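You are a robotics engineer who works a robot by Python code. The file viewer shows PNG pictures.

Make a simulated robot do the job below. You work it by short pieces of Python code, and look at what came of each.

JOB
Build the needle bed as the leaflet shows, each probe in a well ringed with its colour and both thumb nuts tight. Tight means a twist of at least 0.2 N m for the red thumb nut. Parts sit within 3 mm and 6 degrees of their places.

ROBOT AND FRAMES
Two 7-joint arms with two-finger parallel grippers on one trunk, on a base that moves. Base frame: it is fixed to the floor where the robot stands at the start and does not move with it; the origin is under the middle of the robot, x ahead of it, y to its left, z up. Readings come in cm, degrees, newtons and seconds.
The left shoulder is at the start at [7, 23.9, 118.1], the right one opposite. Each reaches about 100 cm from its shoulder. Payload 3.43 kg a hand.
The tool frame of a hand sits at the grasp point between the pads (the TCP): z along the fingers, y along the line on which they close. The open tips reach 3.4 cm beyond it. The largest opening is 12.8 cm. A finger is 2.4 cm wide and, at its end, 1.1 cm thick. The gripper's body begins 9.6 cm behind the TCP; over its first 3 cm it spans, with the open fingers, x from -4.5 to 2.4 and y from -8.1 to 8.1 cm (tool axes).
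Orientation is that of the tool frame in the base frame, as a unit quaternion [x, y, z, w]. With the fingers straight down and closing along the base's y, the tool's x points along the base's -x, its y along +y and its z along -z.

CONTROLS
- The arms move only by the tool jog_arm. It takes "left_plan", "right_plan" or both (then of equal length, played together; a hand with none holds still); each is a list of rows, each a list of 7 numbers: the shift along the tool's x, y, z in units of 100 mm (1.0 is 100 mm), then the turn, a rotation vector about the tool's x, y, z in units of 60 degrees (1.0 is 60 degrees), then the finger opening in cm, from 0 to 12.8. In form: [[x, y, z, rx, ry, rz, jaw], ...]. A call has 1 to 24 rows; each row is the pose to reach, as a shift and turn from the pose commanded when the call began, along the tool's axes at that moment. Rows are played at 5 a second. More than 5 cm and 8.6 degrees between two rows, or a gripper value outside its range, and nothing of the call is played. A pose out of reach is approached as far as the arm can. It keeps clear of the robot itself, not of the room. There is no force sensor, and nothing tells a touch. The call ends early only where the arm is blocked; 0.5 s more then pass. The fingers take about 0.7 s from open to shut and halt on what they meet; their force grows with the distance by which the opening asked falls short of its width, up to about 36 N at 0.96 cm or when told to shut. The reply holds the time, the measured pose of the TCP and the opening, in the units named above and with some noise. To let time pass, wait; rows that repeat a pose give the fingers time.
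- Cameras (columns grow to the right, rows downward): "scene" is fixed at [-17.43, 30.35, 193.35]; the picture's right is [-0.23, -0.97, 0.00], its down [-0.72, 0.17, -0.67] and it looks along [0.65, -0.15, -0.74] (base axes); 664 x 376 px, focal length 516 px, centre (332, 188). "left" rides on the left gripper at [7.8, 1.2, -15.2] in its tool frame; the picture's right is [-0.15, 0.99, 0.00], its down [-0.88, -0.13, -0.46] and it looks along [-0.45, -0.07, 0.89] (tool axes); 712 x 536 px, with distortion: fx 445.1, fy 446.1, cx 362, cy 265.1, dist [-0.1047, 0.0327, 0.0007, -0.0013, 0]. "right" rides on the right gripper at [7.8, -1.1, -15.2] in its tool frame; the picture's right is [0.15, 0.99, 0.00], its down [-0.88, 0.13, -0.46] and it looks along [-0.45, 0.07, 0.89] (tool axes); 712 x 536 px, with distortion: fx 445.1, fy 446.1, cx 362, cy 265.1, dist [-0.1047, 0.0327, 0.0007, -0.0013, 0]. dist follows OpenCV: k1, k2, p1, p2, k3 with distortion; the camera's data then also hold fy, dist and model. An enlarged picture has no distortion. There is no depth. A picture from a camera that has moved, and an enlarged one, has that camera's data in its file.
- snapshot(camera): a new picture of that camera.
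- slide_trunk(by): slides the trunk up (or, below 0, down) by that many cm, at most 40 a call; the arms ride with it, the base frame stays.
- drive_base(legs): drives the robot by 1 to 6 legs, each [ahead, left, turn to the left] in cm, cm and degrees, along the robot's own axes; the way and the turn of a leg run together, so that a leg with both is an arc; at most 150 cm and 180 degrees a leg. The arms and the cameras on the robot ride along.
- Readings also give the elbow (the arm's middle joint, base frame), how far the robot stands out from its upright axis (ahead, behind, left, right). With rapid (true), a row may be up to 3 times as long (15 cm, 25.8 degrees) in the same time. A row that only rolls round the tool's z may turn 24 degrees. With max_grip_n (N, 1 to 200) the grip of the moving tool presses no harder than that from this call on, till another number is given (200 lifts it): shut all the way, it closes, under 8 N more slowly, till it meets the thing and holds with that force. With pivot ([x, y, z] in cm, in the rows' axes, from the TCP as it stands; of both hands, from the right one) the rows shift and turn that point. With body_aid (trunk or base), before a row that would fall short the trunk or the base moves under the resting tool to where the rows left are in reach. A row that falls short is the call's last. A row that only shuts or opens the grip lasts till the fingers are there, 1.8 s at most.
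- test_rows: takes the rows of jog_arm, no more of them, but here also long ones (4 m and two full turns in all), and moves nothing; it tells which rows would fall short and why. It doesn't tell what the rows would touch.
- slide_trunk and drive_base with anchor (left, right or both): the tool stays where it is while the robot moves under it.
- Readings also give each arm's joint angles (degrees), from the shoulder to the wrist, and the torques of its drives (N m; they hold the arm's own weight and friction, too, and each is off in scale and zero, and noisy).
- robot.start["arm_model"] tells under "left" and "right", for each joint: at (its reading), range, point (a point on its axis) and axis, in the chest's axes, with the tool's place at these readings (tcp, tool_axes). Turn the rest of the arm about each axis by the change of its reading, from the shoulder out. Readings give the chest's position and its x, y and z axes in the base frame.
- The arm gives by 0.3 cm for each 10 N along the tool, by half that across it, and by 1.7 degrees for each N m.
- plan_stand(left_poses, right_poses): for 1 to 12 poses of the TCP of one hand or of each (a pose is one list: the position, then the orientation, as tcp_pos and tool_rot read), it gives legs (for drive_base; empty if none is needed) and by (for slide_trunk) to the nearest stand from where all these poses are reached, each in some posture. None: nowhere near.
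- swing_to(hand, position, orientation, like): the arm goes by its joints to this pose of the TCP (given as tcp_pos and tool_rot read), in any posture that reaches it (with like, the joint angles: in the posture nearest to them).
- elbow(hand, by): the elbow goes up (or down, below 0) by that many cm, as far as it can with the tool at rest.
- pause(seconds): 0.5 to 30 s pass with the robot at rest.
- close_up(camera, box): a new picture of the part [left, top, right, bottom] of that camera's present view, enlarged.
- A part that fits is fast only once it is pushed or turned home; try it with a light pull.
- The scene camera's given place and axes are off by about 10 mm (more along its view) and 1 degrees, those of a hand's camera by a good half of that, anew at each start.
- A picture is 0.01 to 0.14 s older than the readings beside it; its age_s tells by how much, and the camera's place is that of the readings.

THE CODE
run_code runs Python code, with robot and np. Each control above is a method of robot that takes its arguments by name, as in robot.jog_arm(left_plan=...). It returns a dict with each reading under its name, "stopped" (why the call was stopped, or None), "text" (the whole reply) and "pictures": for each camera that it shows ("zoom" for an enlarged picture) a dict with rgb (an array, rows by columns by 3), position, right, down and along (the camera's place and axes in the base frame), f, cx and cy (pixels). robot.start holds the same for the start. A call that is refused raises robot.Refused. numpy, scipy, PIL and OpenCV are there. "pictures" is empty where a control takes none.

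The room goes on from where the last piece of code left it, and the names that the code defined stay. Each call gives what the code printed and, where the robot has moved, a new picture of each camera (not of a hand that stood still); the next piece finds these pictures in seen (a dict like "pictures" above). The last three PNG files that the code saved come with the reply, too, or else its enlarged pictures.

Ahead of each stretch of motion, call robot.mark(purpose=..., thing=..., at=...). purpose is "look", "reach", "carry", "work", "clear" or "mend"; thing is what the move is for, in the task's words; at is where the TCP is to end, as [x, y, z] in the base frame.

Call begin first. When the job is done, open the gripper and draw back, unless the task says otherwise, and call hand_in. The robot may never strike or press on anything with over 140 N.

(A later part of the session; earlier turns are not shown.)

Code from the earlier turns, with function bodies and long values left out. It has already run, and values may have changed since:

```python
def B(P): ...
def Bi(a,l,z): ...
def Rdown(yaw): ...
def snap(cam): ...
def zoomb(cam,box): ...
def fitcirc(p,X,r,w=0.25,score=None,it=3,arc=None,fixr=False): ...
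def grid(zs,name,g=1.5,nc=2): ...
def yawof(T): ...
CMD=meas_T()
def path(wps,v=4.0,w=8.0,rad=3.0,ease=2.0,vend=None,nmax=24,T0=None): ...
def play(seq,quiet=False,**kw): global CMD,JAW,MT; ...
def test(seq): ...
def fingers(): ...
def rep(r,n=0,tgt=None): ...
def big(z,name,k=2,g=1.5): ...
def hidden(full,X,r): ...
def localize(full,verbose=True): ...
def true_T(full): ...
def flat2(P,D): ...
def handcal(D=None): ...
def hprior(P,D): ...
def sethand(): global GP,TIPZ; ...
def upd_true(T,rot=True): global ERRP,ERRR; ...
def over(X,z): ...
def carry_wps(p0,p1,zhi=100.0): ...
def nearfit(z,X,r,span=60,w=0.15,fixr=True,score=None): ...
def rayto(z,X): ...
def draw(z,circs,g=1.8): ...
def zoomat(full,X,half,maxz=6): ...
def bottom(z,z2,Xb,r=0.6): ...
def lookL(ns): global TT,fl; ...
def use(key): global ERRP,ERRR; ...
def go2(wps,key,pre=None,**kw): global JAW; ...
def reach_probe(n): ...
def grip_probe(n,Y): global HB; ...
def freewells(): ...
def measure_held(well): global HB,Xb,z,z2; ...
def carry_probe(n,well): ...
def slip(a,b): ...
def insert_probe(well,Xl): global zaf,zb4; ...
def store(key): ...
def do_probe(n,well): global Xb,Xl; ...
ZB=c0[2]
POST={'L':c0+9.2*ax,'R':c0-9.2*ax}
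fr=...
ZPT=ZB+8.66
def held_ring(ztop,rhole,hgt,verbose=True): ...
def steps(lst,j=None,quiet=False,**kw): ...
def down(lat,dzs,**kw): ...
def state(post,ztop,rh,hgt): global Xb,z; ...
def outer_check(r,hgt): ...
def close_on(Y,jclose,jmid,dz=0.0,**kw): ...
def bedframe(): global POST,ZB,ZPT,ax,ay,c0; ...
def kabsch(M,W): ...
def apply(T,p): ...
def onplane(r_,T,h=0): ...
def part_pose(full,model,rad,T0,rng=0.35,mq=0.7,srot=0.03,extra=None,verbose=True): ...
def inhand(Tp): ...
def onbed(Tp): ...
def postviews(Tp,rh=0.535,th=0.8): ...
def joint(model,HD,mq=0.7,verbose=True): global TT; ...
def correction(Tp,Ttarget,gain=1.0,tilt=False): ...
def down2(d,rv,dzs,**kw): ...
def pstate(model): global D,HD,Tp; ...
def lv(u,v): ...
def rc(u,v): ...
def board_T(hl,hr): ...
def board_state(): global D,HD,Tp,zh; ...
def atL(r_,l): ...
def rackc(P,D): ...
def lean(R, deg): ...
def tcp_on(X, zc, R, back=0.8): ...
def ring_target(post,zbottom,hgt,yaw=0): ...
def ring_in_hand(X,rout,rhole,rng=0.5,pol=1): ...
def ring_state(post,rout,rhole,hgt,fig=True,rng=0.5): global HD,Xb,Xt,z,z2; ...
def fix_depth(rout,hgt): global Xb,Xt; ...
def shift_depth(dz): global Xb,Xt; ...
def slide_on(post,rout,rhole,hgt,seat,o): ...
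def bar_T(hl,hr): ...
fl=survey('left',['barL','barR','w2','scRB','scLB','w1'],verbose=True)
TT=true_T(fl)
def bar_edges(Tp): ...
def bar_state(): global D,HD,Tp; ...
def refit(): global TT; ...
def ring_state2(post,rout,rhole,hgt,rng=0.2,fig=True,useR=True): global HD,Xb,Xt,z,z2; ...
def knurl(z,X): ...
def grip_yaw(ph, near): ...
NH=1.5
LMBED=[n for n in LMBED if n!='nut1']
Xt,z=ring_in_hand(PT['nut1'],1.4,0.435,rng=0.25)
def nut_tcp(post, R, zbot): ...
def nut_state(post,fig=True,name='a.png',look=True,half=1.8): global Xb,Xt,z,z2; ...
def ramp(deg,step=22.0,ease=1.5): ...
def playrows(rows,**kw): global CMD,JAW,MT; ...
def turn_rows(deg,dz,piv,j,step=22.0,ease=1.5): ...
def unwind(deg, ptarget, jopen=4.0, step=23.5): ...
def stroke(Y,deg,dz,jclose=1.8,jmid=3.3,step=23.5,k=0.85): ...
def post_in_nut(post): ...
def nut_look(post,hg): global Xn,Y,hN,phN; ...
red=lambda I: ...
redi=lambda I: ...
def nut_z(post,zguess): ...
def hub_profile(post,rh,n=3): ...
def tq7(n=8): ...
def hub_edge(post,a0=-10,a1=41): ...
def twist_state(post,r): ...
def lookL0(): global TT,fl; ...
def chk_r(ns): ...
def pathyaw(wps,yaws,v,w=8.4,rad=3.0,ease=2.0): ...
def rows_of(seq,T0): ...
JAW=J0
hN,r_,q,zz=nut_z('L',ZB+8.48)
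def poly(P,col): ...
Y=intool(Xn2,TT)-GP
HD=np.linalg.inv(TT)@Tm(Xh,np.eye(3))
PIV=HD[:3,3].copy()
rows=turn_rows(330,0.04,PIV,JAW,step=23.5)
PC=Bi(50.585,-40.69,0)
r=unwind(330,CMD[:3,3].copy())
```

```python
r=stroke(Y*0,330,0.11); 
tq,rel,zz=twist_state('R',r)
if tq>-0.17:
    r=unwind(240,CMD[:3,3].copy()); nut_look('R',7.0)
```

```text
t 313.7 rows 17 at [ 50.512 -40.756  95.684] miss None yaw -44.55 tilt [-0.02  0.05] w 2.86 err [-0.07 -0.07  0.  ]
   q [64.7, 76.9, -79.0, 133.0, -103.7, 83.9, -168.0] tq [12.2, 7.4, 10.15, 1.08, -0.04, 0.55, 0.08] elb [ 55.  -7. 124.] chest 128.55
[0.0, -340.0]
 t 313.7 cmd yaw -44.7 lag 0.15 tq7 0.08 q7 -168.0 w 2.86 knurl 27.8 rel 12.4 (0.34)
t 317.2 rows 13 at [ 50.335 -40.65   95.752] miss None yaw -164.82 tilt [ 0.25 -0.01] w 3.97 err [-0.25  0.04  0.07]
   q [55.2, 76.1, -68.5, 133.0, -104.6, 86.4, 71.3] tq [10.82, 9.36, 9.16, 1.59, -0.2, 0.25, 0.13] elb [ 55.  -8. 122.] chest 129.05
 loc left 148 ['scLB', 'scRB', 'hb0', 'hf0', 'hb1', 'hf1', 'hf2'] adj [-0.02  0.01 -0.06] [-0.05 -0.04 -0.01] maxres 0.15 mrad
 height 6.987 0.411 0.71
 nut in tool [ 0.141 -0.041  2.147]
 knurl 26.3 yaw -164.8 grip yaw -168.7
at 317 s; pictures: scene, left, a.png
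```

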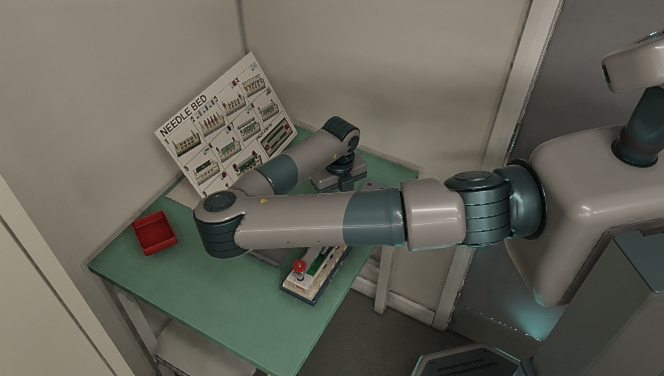

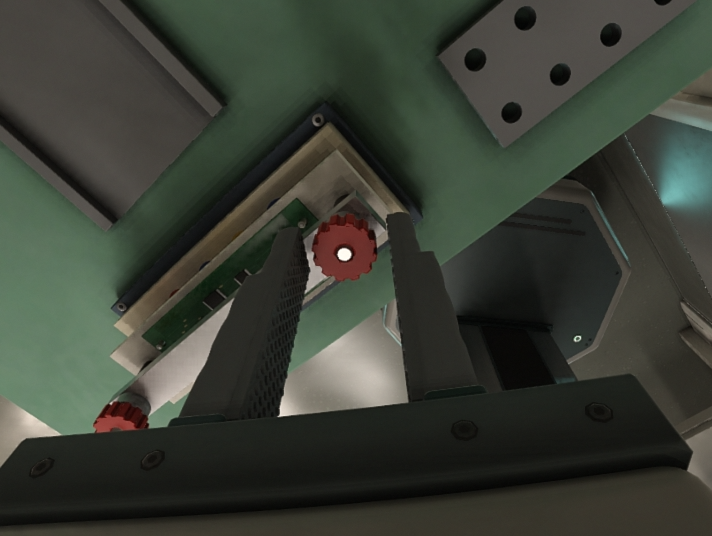

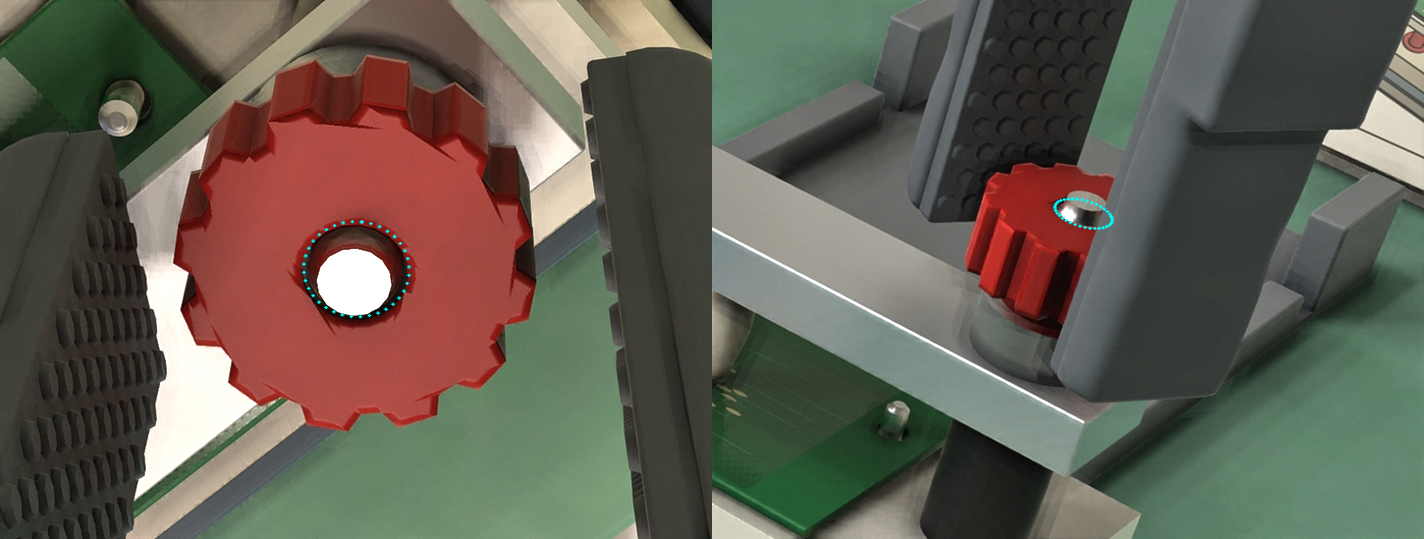

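```python
rel0=(phN-yawof(TT))%30; print('rel0',rel0)
r=stroke(Y*0,120,0.04,step=21)
tq,rel,zz=twist_state('R',r); tot=120
while tot<230 and tq>-0.40 and abs((rel-rel0+15)%30-15)<5:
    d=30 if tq>-0.12 else float(np.clip((tq+0.48)/0.009,10,30))
    r=playrows(turn_rows(d,0.005,(0,0),JAW,step=11,ease=0)); tot+=d
    tq,rel,zz=twist_state('R',r)
print(tot,r['left_joint torques']); z2=zoomat(fr,over(POST['R'],ZB+7.5),1.0); grid([zz,z2],'a.png',g=1.8)
```

```text
rel0 11.094868676708245
t 319.8 rows 9 at [ 50.509 -40.607  95.695] miss None yaw 75.16 tilt [ 0.   -0.13] w 2.86 err [-0.08  0.08  0.06]
   q [61.1, 76.7, -75.0, 132.9, -104.0, 84.6, -48.6] tq [11.65, 7.58, 8.98, 3.28, 0.34, -0.37, -0.11] elb [ 55.  -7. 123.] chest 128.81
[120.0, -220.0]
 t 319.8 cmd yaw 75.3 lag -0.14 tq7 -0.11 q7 -48.6 w 2.86 knurl 26.2 rel 11.0 (0.33)
 t 321.1 cmd yaw 45.3 lag 0.37 tq7 -0.13 q7 -78.1 w 2.81 knurl 4.6 rel 18.9 (0.29)
150 [11.79, 8.93, 9.53, 1.78, -0.6, 0.01, -0.13]
at 321 s; pictures: scene, left, a.png
```

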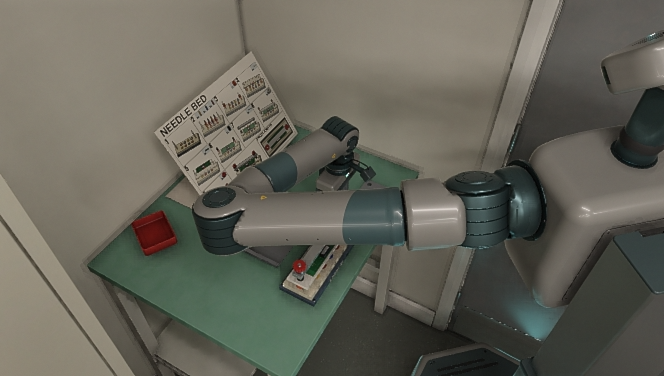

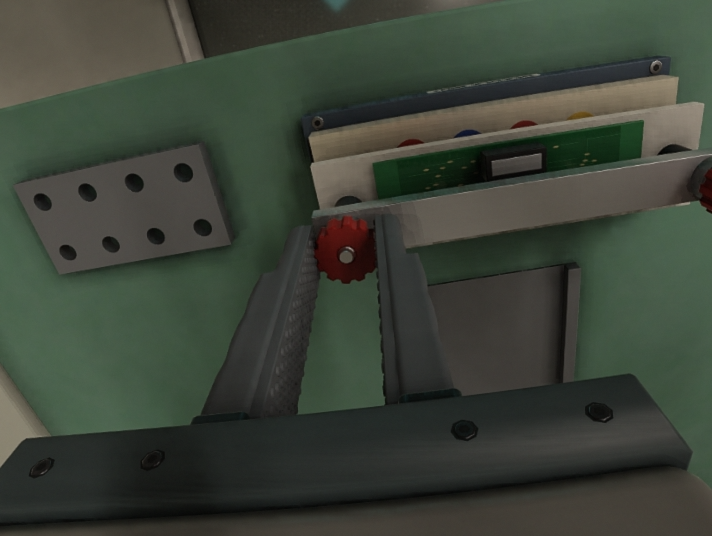

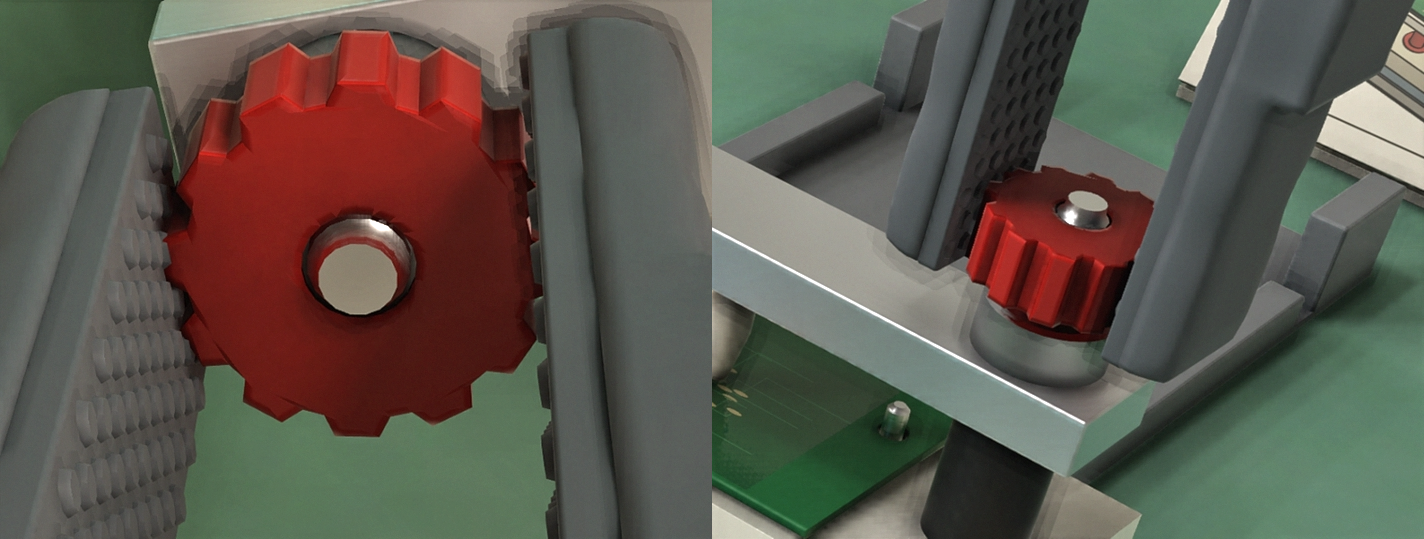

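```python
rel0=rel
r=playrows(turn_rows(24,0.005,(0,0),JAW,step=8,ease=0)); tot+=24
tq,rel,zz=twist_state('R',r)
lag=(yawof(MT)-yawof(CMD)+180)%360-180
if tq>-0.42 and lag<0.75 and abs((rel-rel0+15)%30-15)<5:
    d=float(np.clip((tq+0.48)/0.009,8,20))
    r=playrows(turn_rows(d,0.0,(0,0),JAW,step=8,ease=0)); tot+=d
    tq,rel,zz=twist_state('R',r)
print(tot,r['left_joint torques']); z2=zoomat(fr,over(POST['R'],ZB+7.5),1.0); grid([zz,z2],'a.png',g=1.8)
```

```text
t 322.3 cmd yaw 21.3 lag 0.83 tq7 -0.51 q7 -101.6 w 2.82 knurl 16.6 rel 24.4 (0.24)
174 [10.31, 10.37, 9.74, 2.28, 0.18, 0.76, -0.51]
at 322 s; pictures: scene, left, a.png
```

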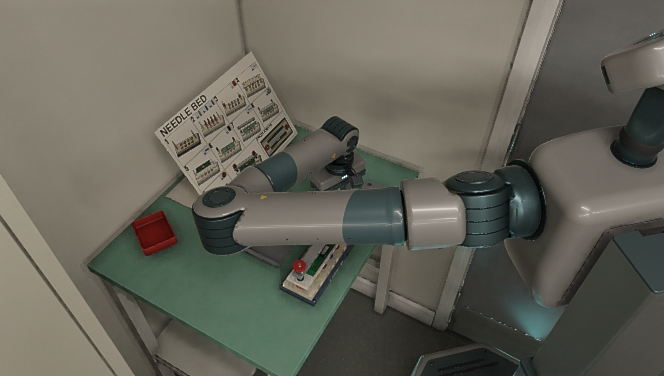

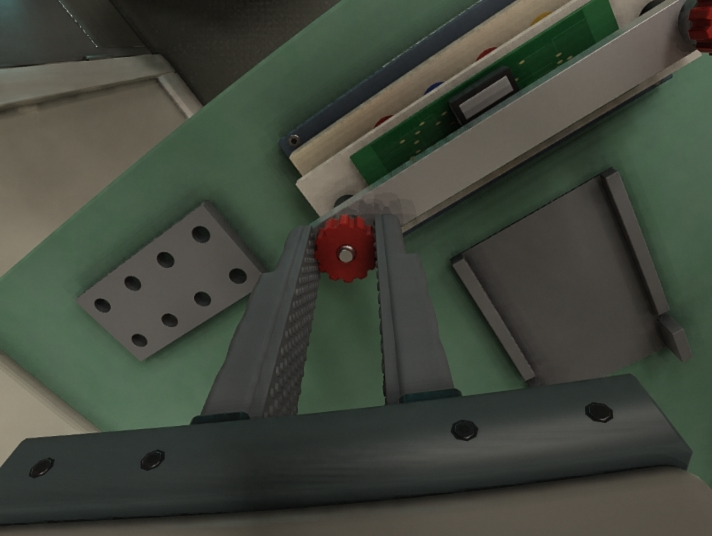

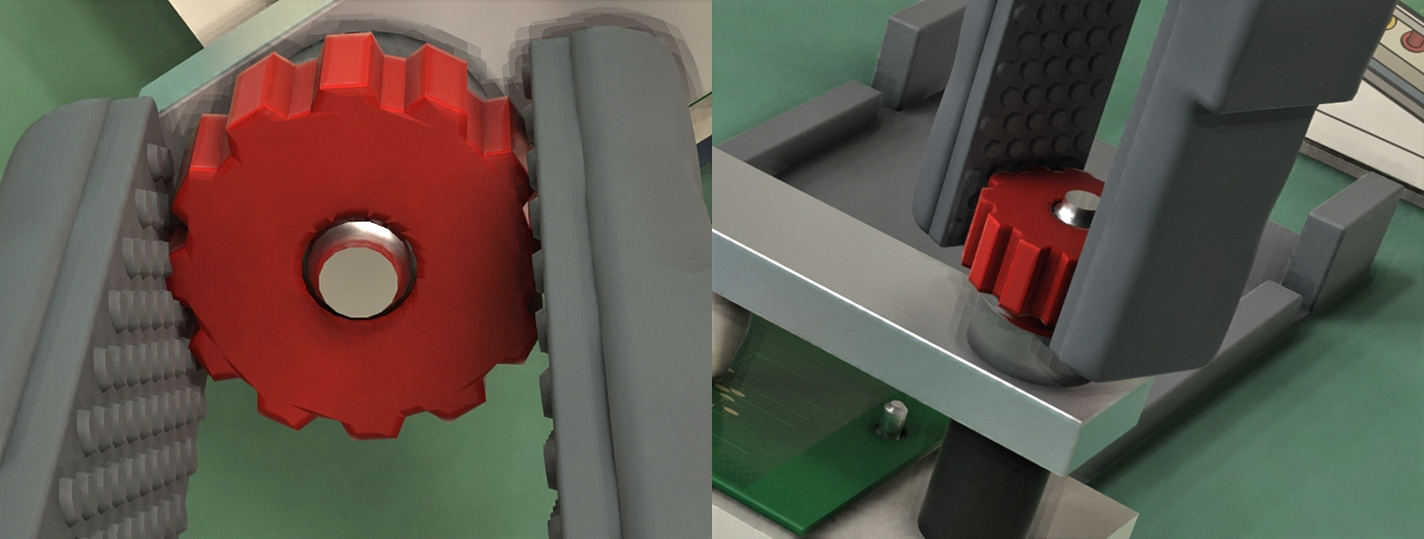

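```python
pc=CMD[:3,3].copy(); pe=Bi(48,-33,113)
robot.mark(purpose='clear',thing='red thumb nut',at=[float(x) for x in pe])
J0=JAW; JAW=5.0
sA=path([(over(pc,102.0),None,6.0),(pe,Rdown(30),10.0)],v=[2.6,3.2],w=8,ease=2.0,rad=3); JAW=J0
sA=[(CMD.copy(),5.0)]+sA; print(test(sA))
r=play(sA,quiet=True); rep(r,len(sA))
lookL(LMBED)
for p in 'LR':
    hN,r_,q,zz=nut_z(p,ZB+8.47); zL=zoomat(fl,over(POST[p],ZB+8.47),2.2)
    Xc,rc_,qc=fitcirc(zL,over(POST[p],ZPT),0.29,w=0.15)
    print(p,'height',round(hN,3),round(q,2),'knurl',knurl(zL,over(Xc,ZB+8.47)),B(Xc-POST[p]).round(2))
ctr=(over(POST['L'],ZB+4)+over(POST['R'],ZB+4))/2
big(zoomat(fr,ctr,10.5),'a.png',k=2,g=1.6); big(zoomat(fl,ctr,10.5),'b.png',k=2,g=1.6)
pr=snap('right'); big(zoomb('right',[490,40,712,207]),'c.png',k=2,g=1.4)
```

```text
every row is in reach
t 325.3 rows 10 at [ 47.884 -32.966 112.87 ] miss None yaw 29.98 tilt [-0.19 -0.22] w 9.96 err [-0.12  0.03 -0.13]
   q [76.9, 89.9, -60.3, 141.8, -76.9, 100.0, -96.8] tq [5.98, 4.73, 8.14, -2.11, -0.12, 0.06, 0.03] elb [ 51.   0. 130.] chest 129.03
 loc left 152 ['scLF', 'scRF', 'hf0', 'hb1', 'hf1', 'hb2', 'hf2'] adj [-0.02  0.07  0.03] [0.01 0.03 0.03] maxres 0.22 mrad
L height 6.961 0.76 knurl (np.float64(15.116996785859373), np.float64(0.6232147460093761)) [0.01 0.02 8.66]
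R height 6.96 0.8 knurl (np.float64(17.221260298572247), np.float64(0.5200475301235651)) [ 0.01 -0.    8.66]
at 325 s; pictures: scene, left, a.png, b.png, c.png
```

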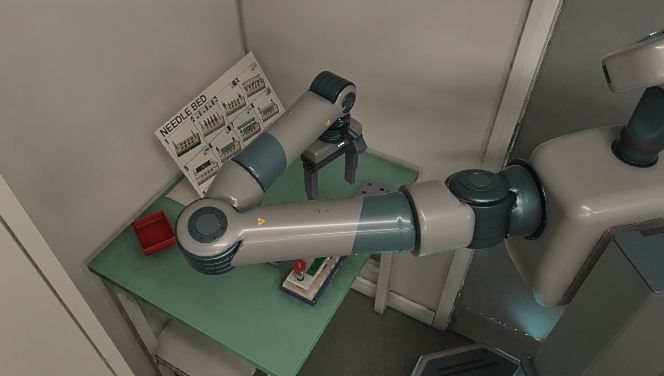

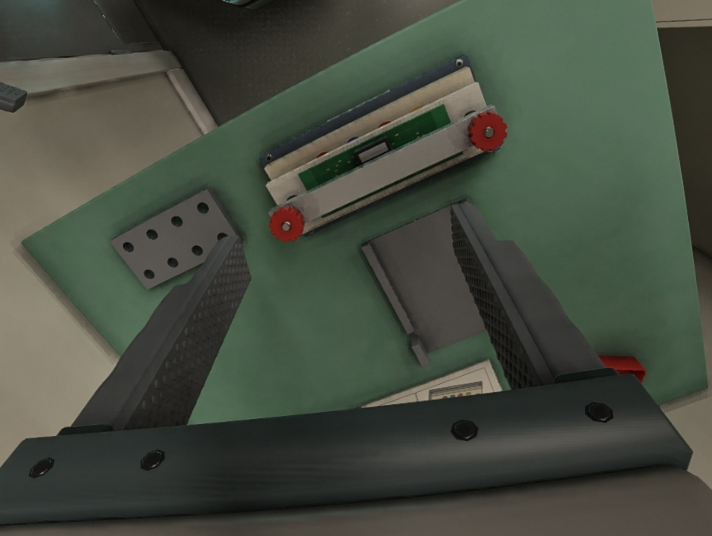

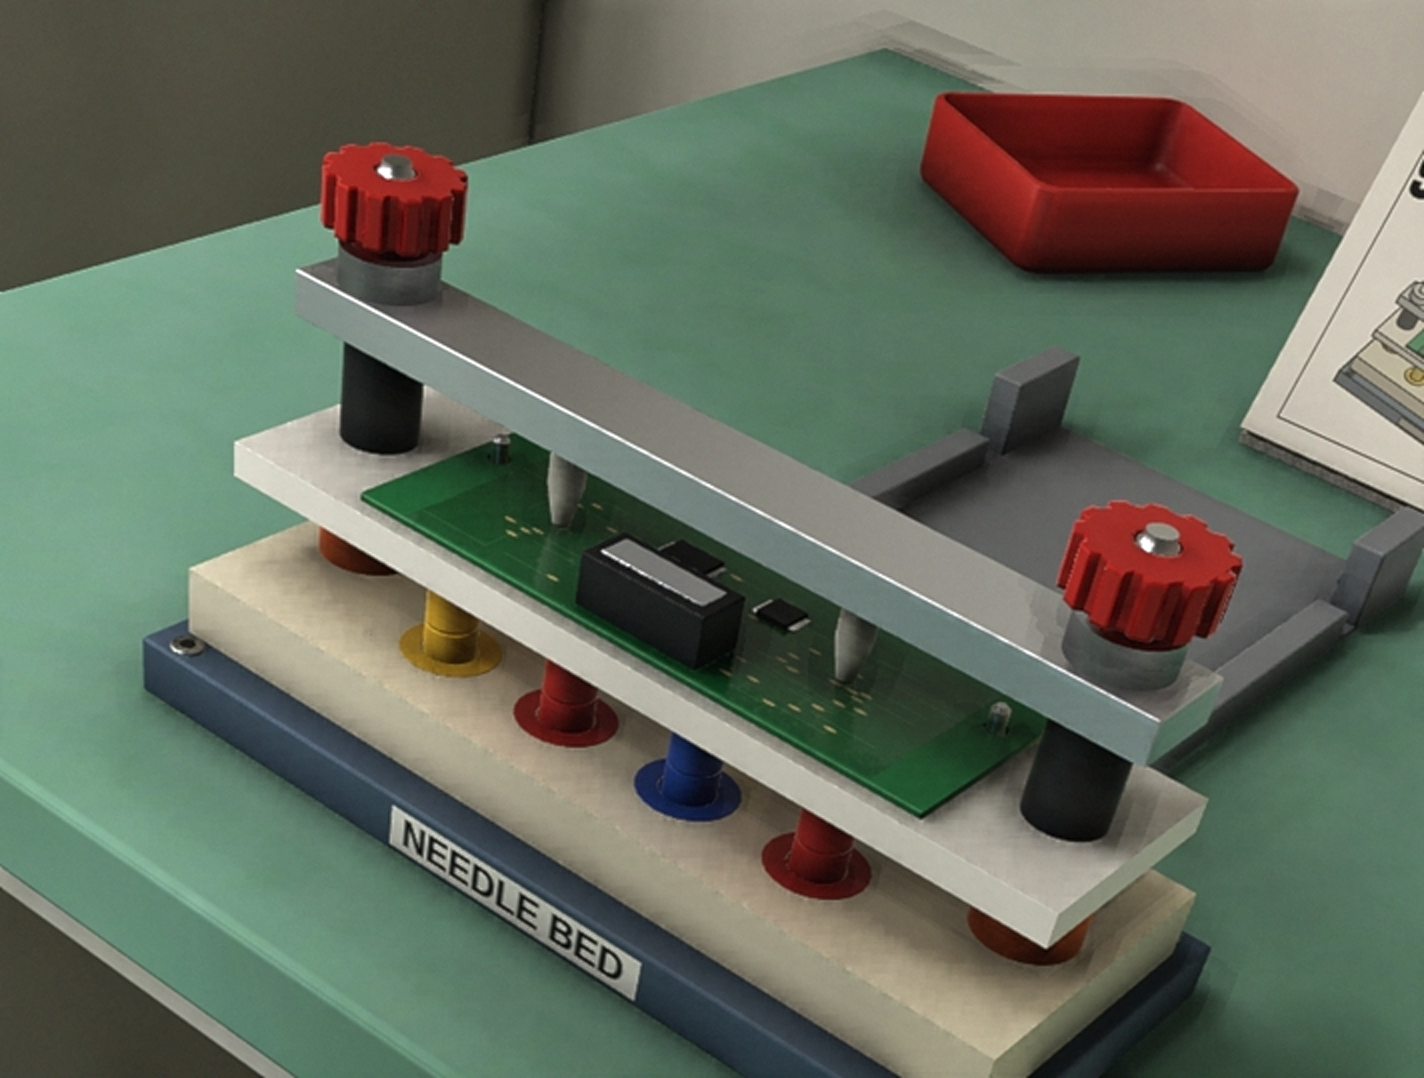

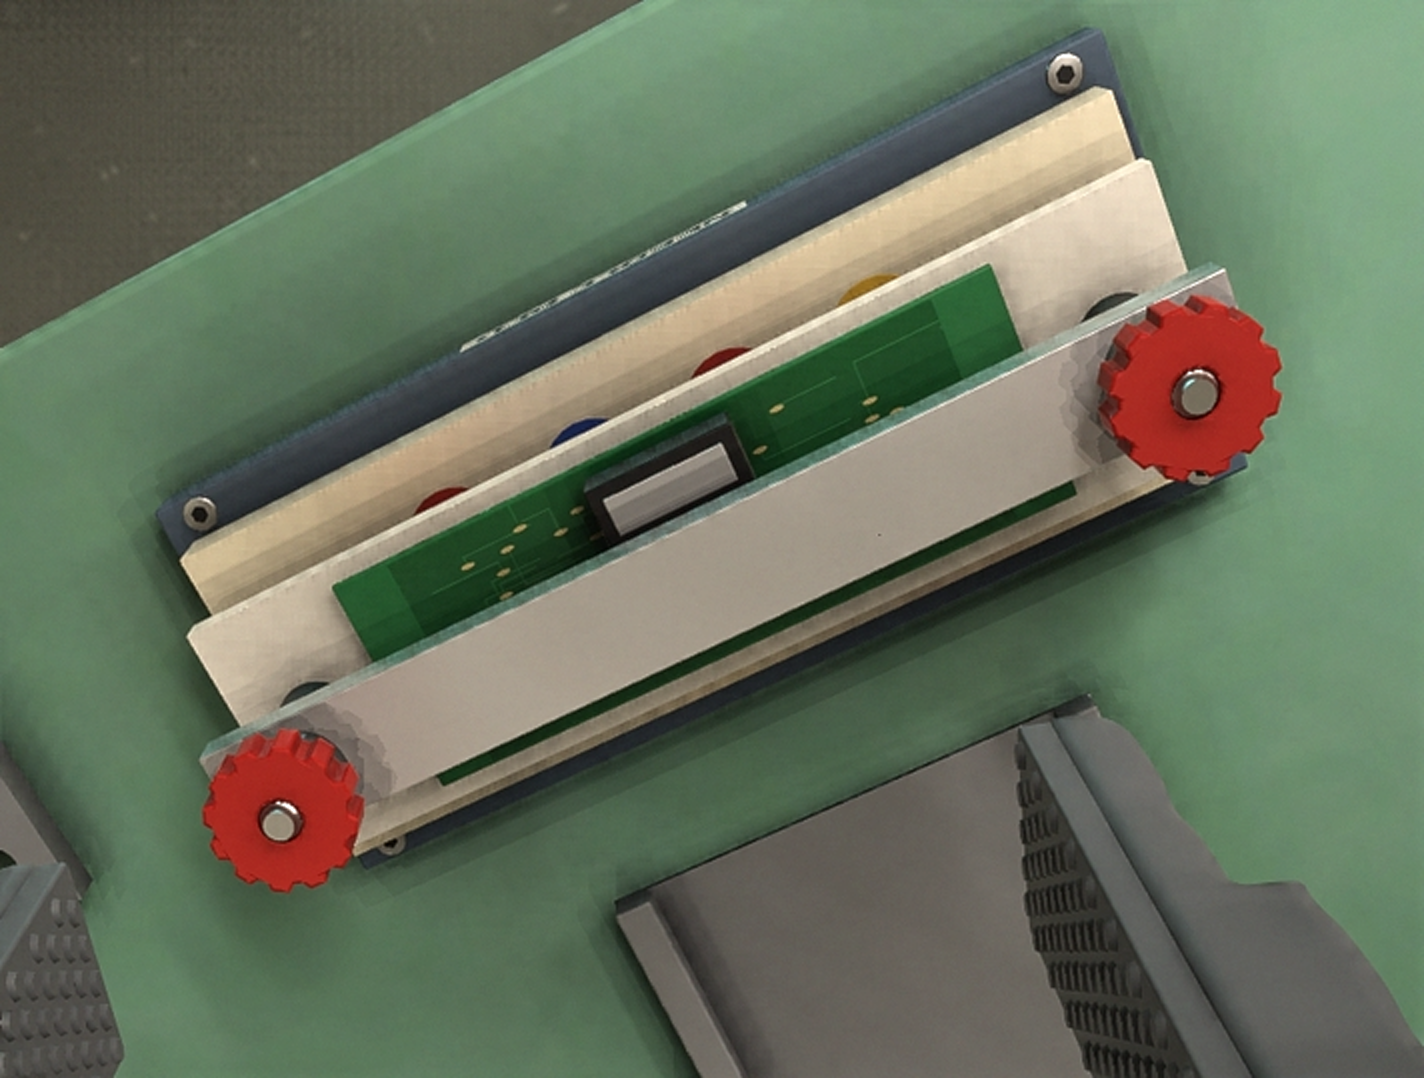

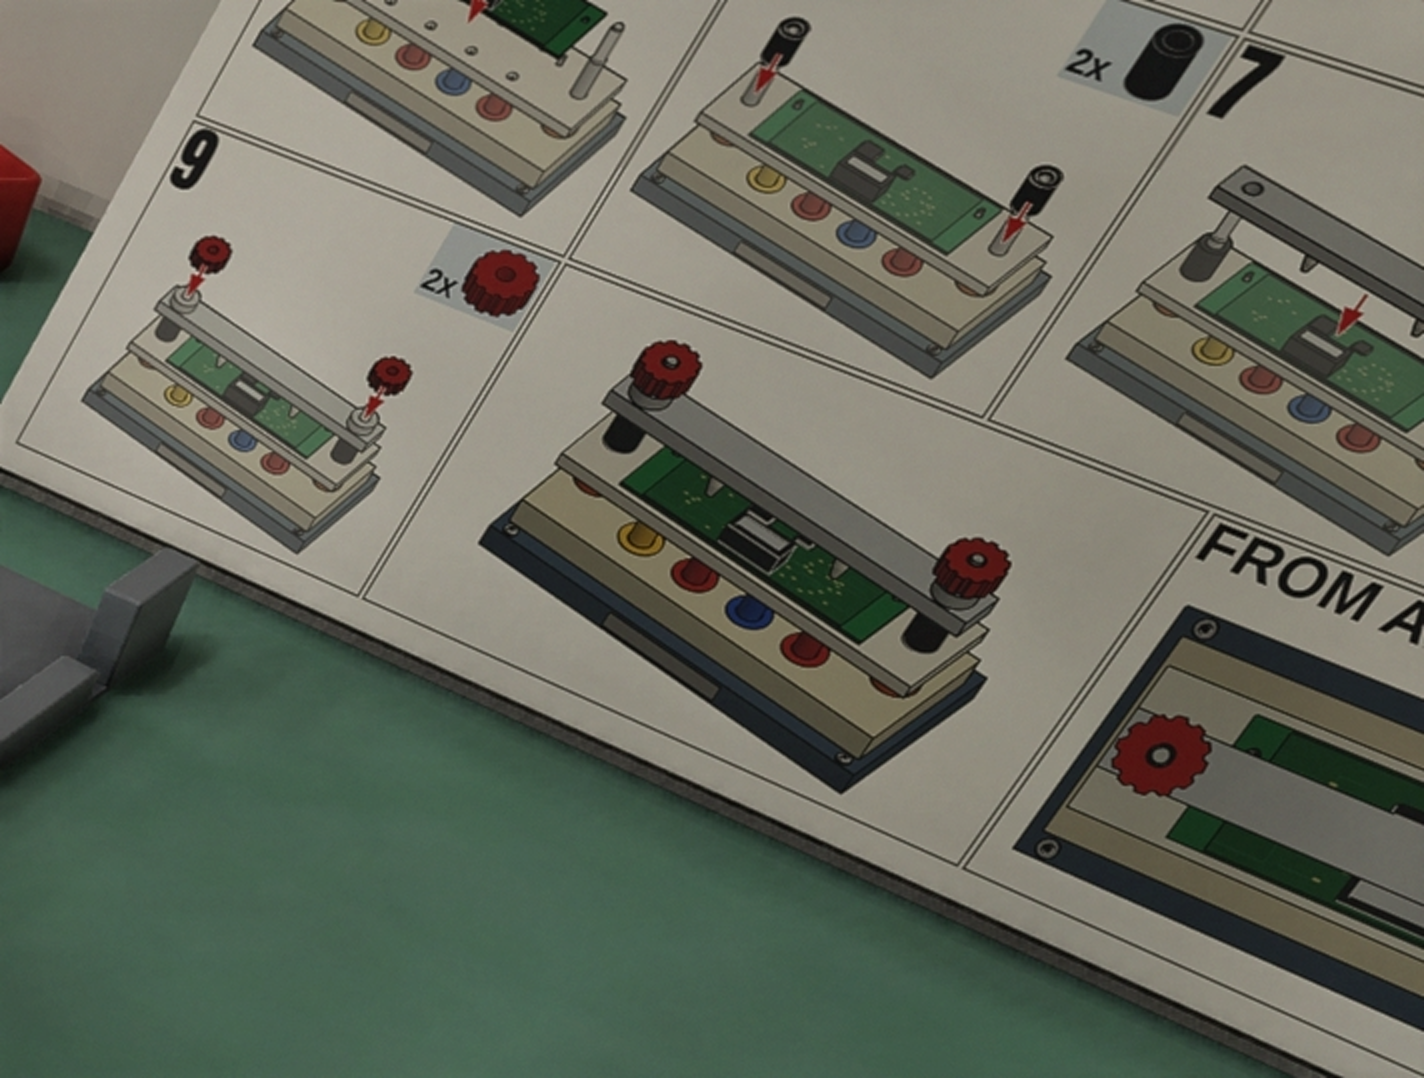

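Request:
hand_in()

```text
Handed in.
```

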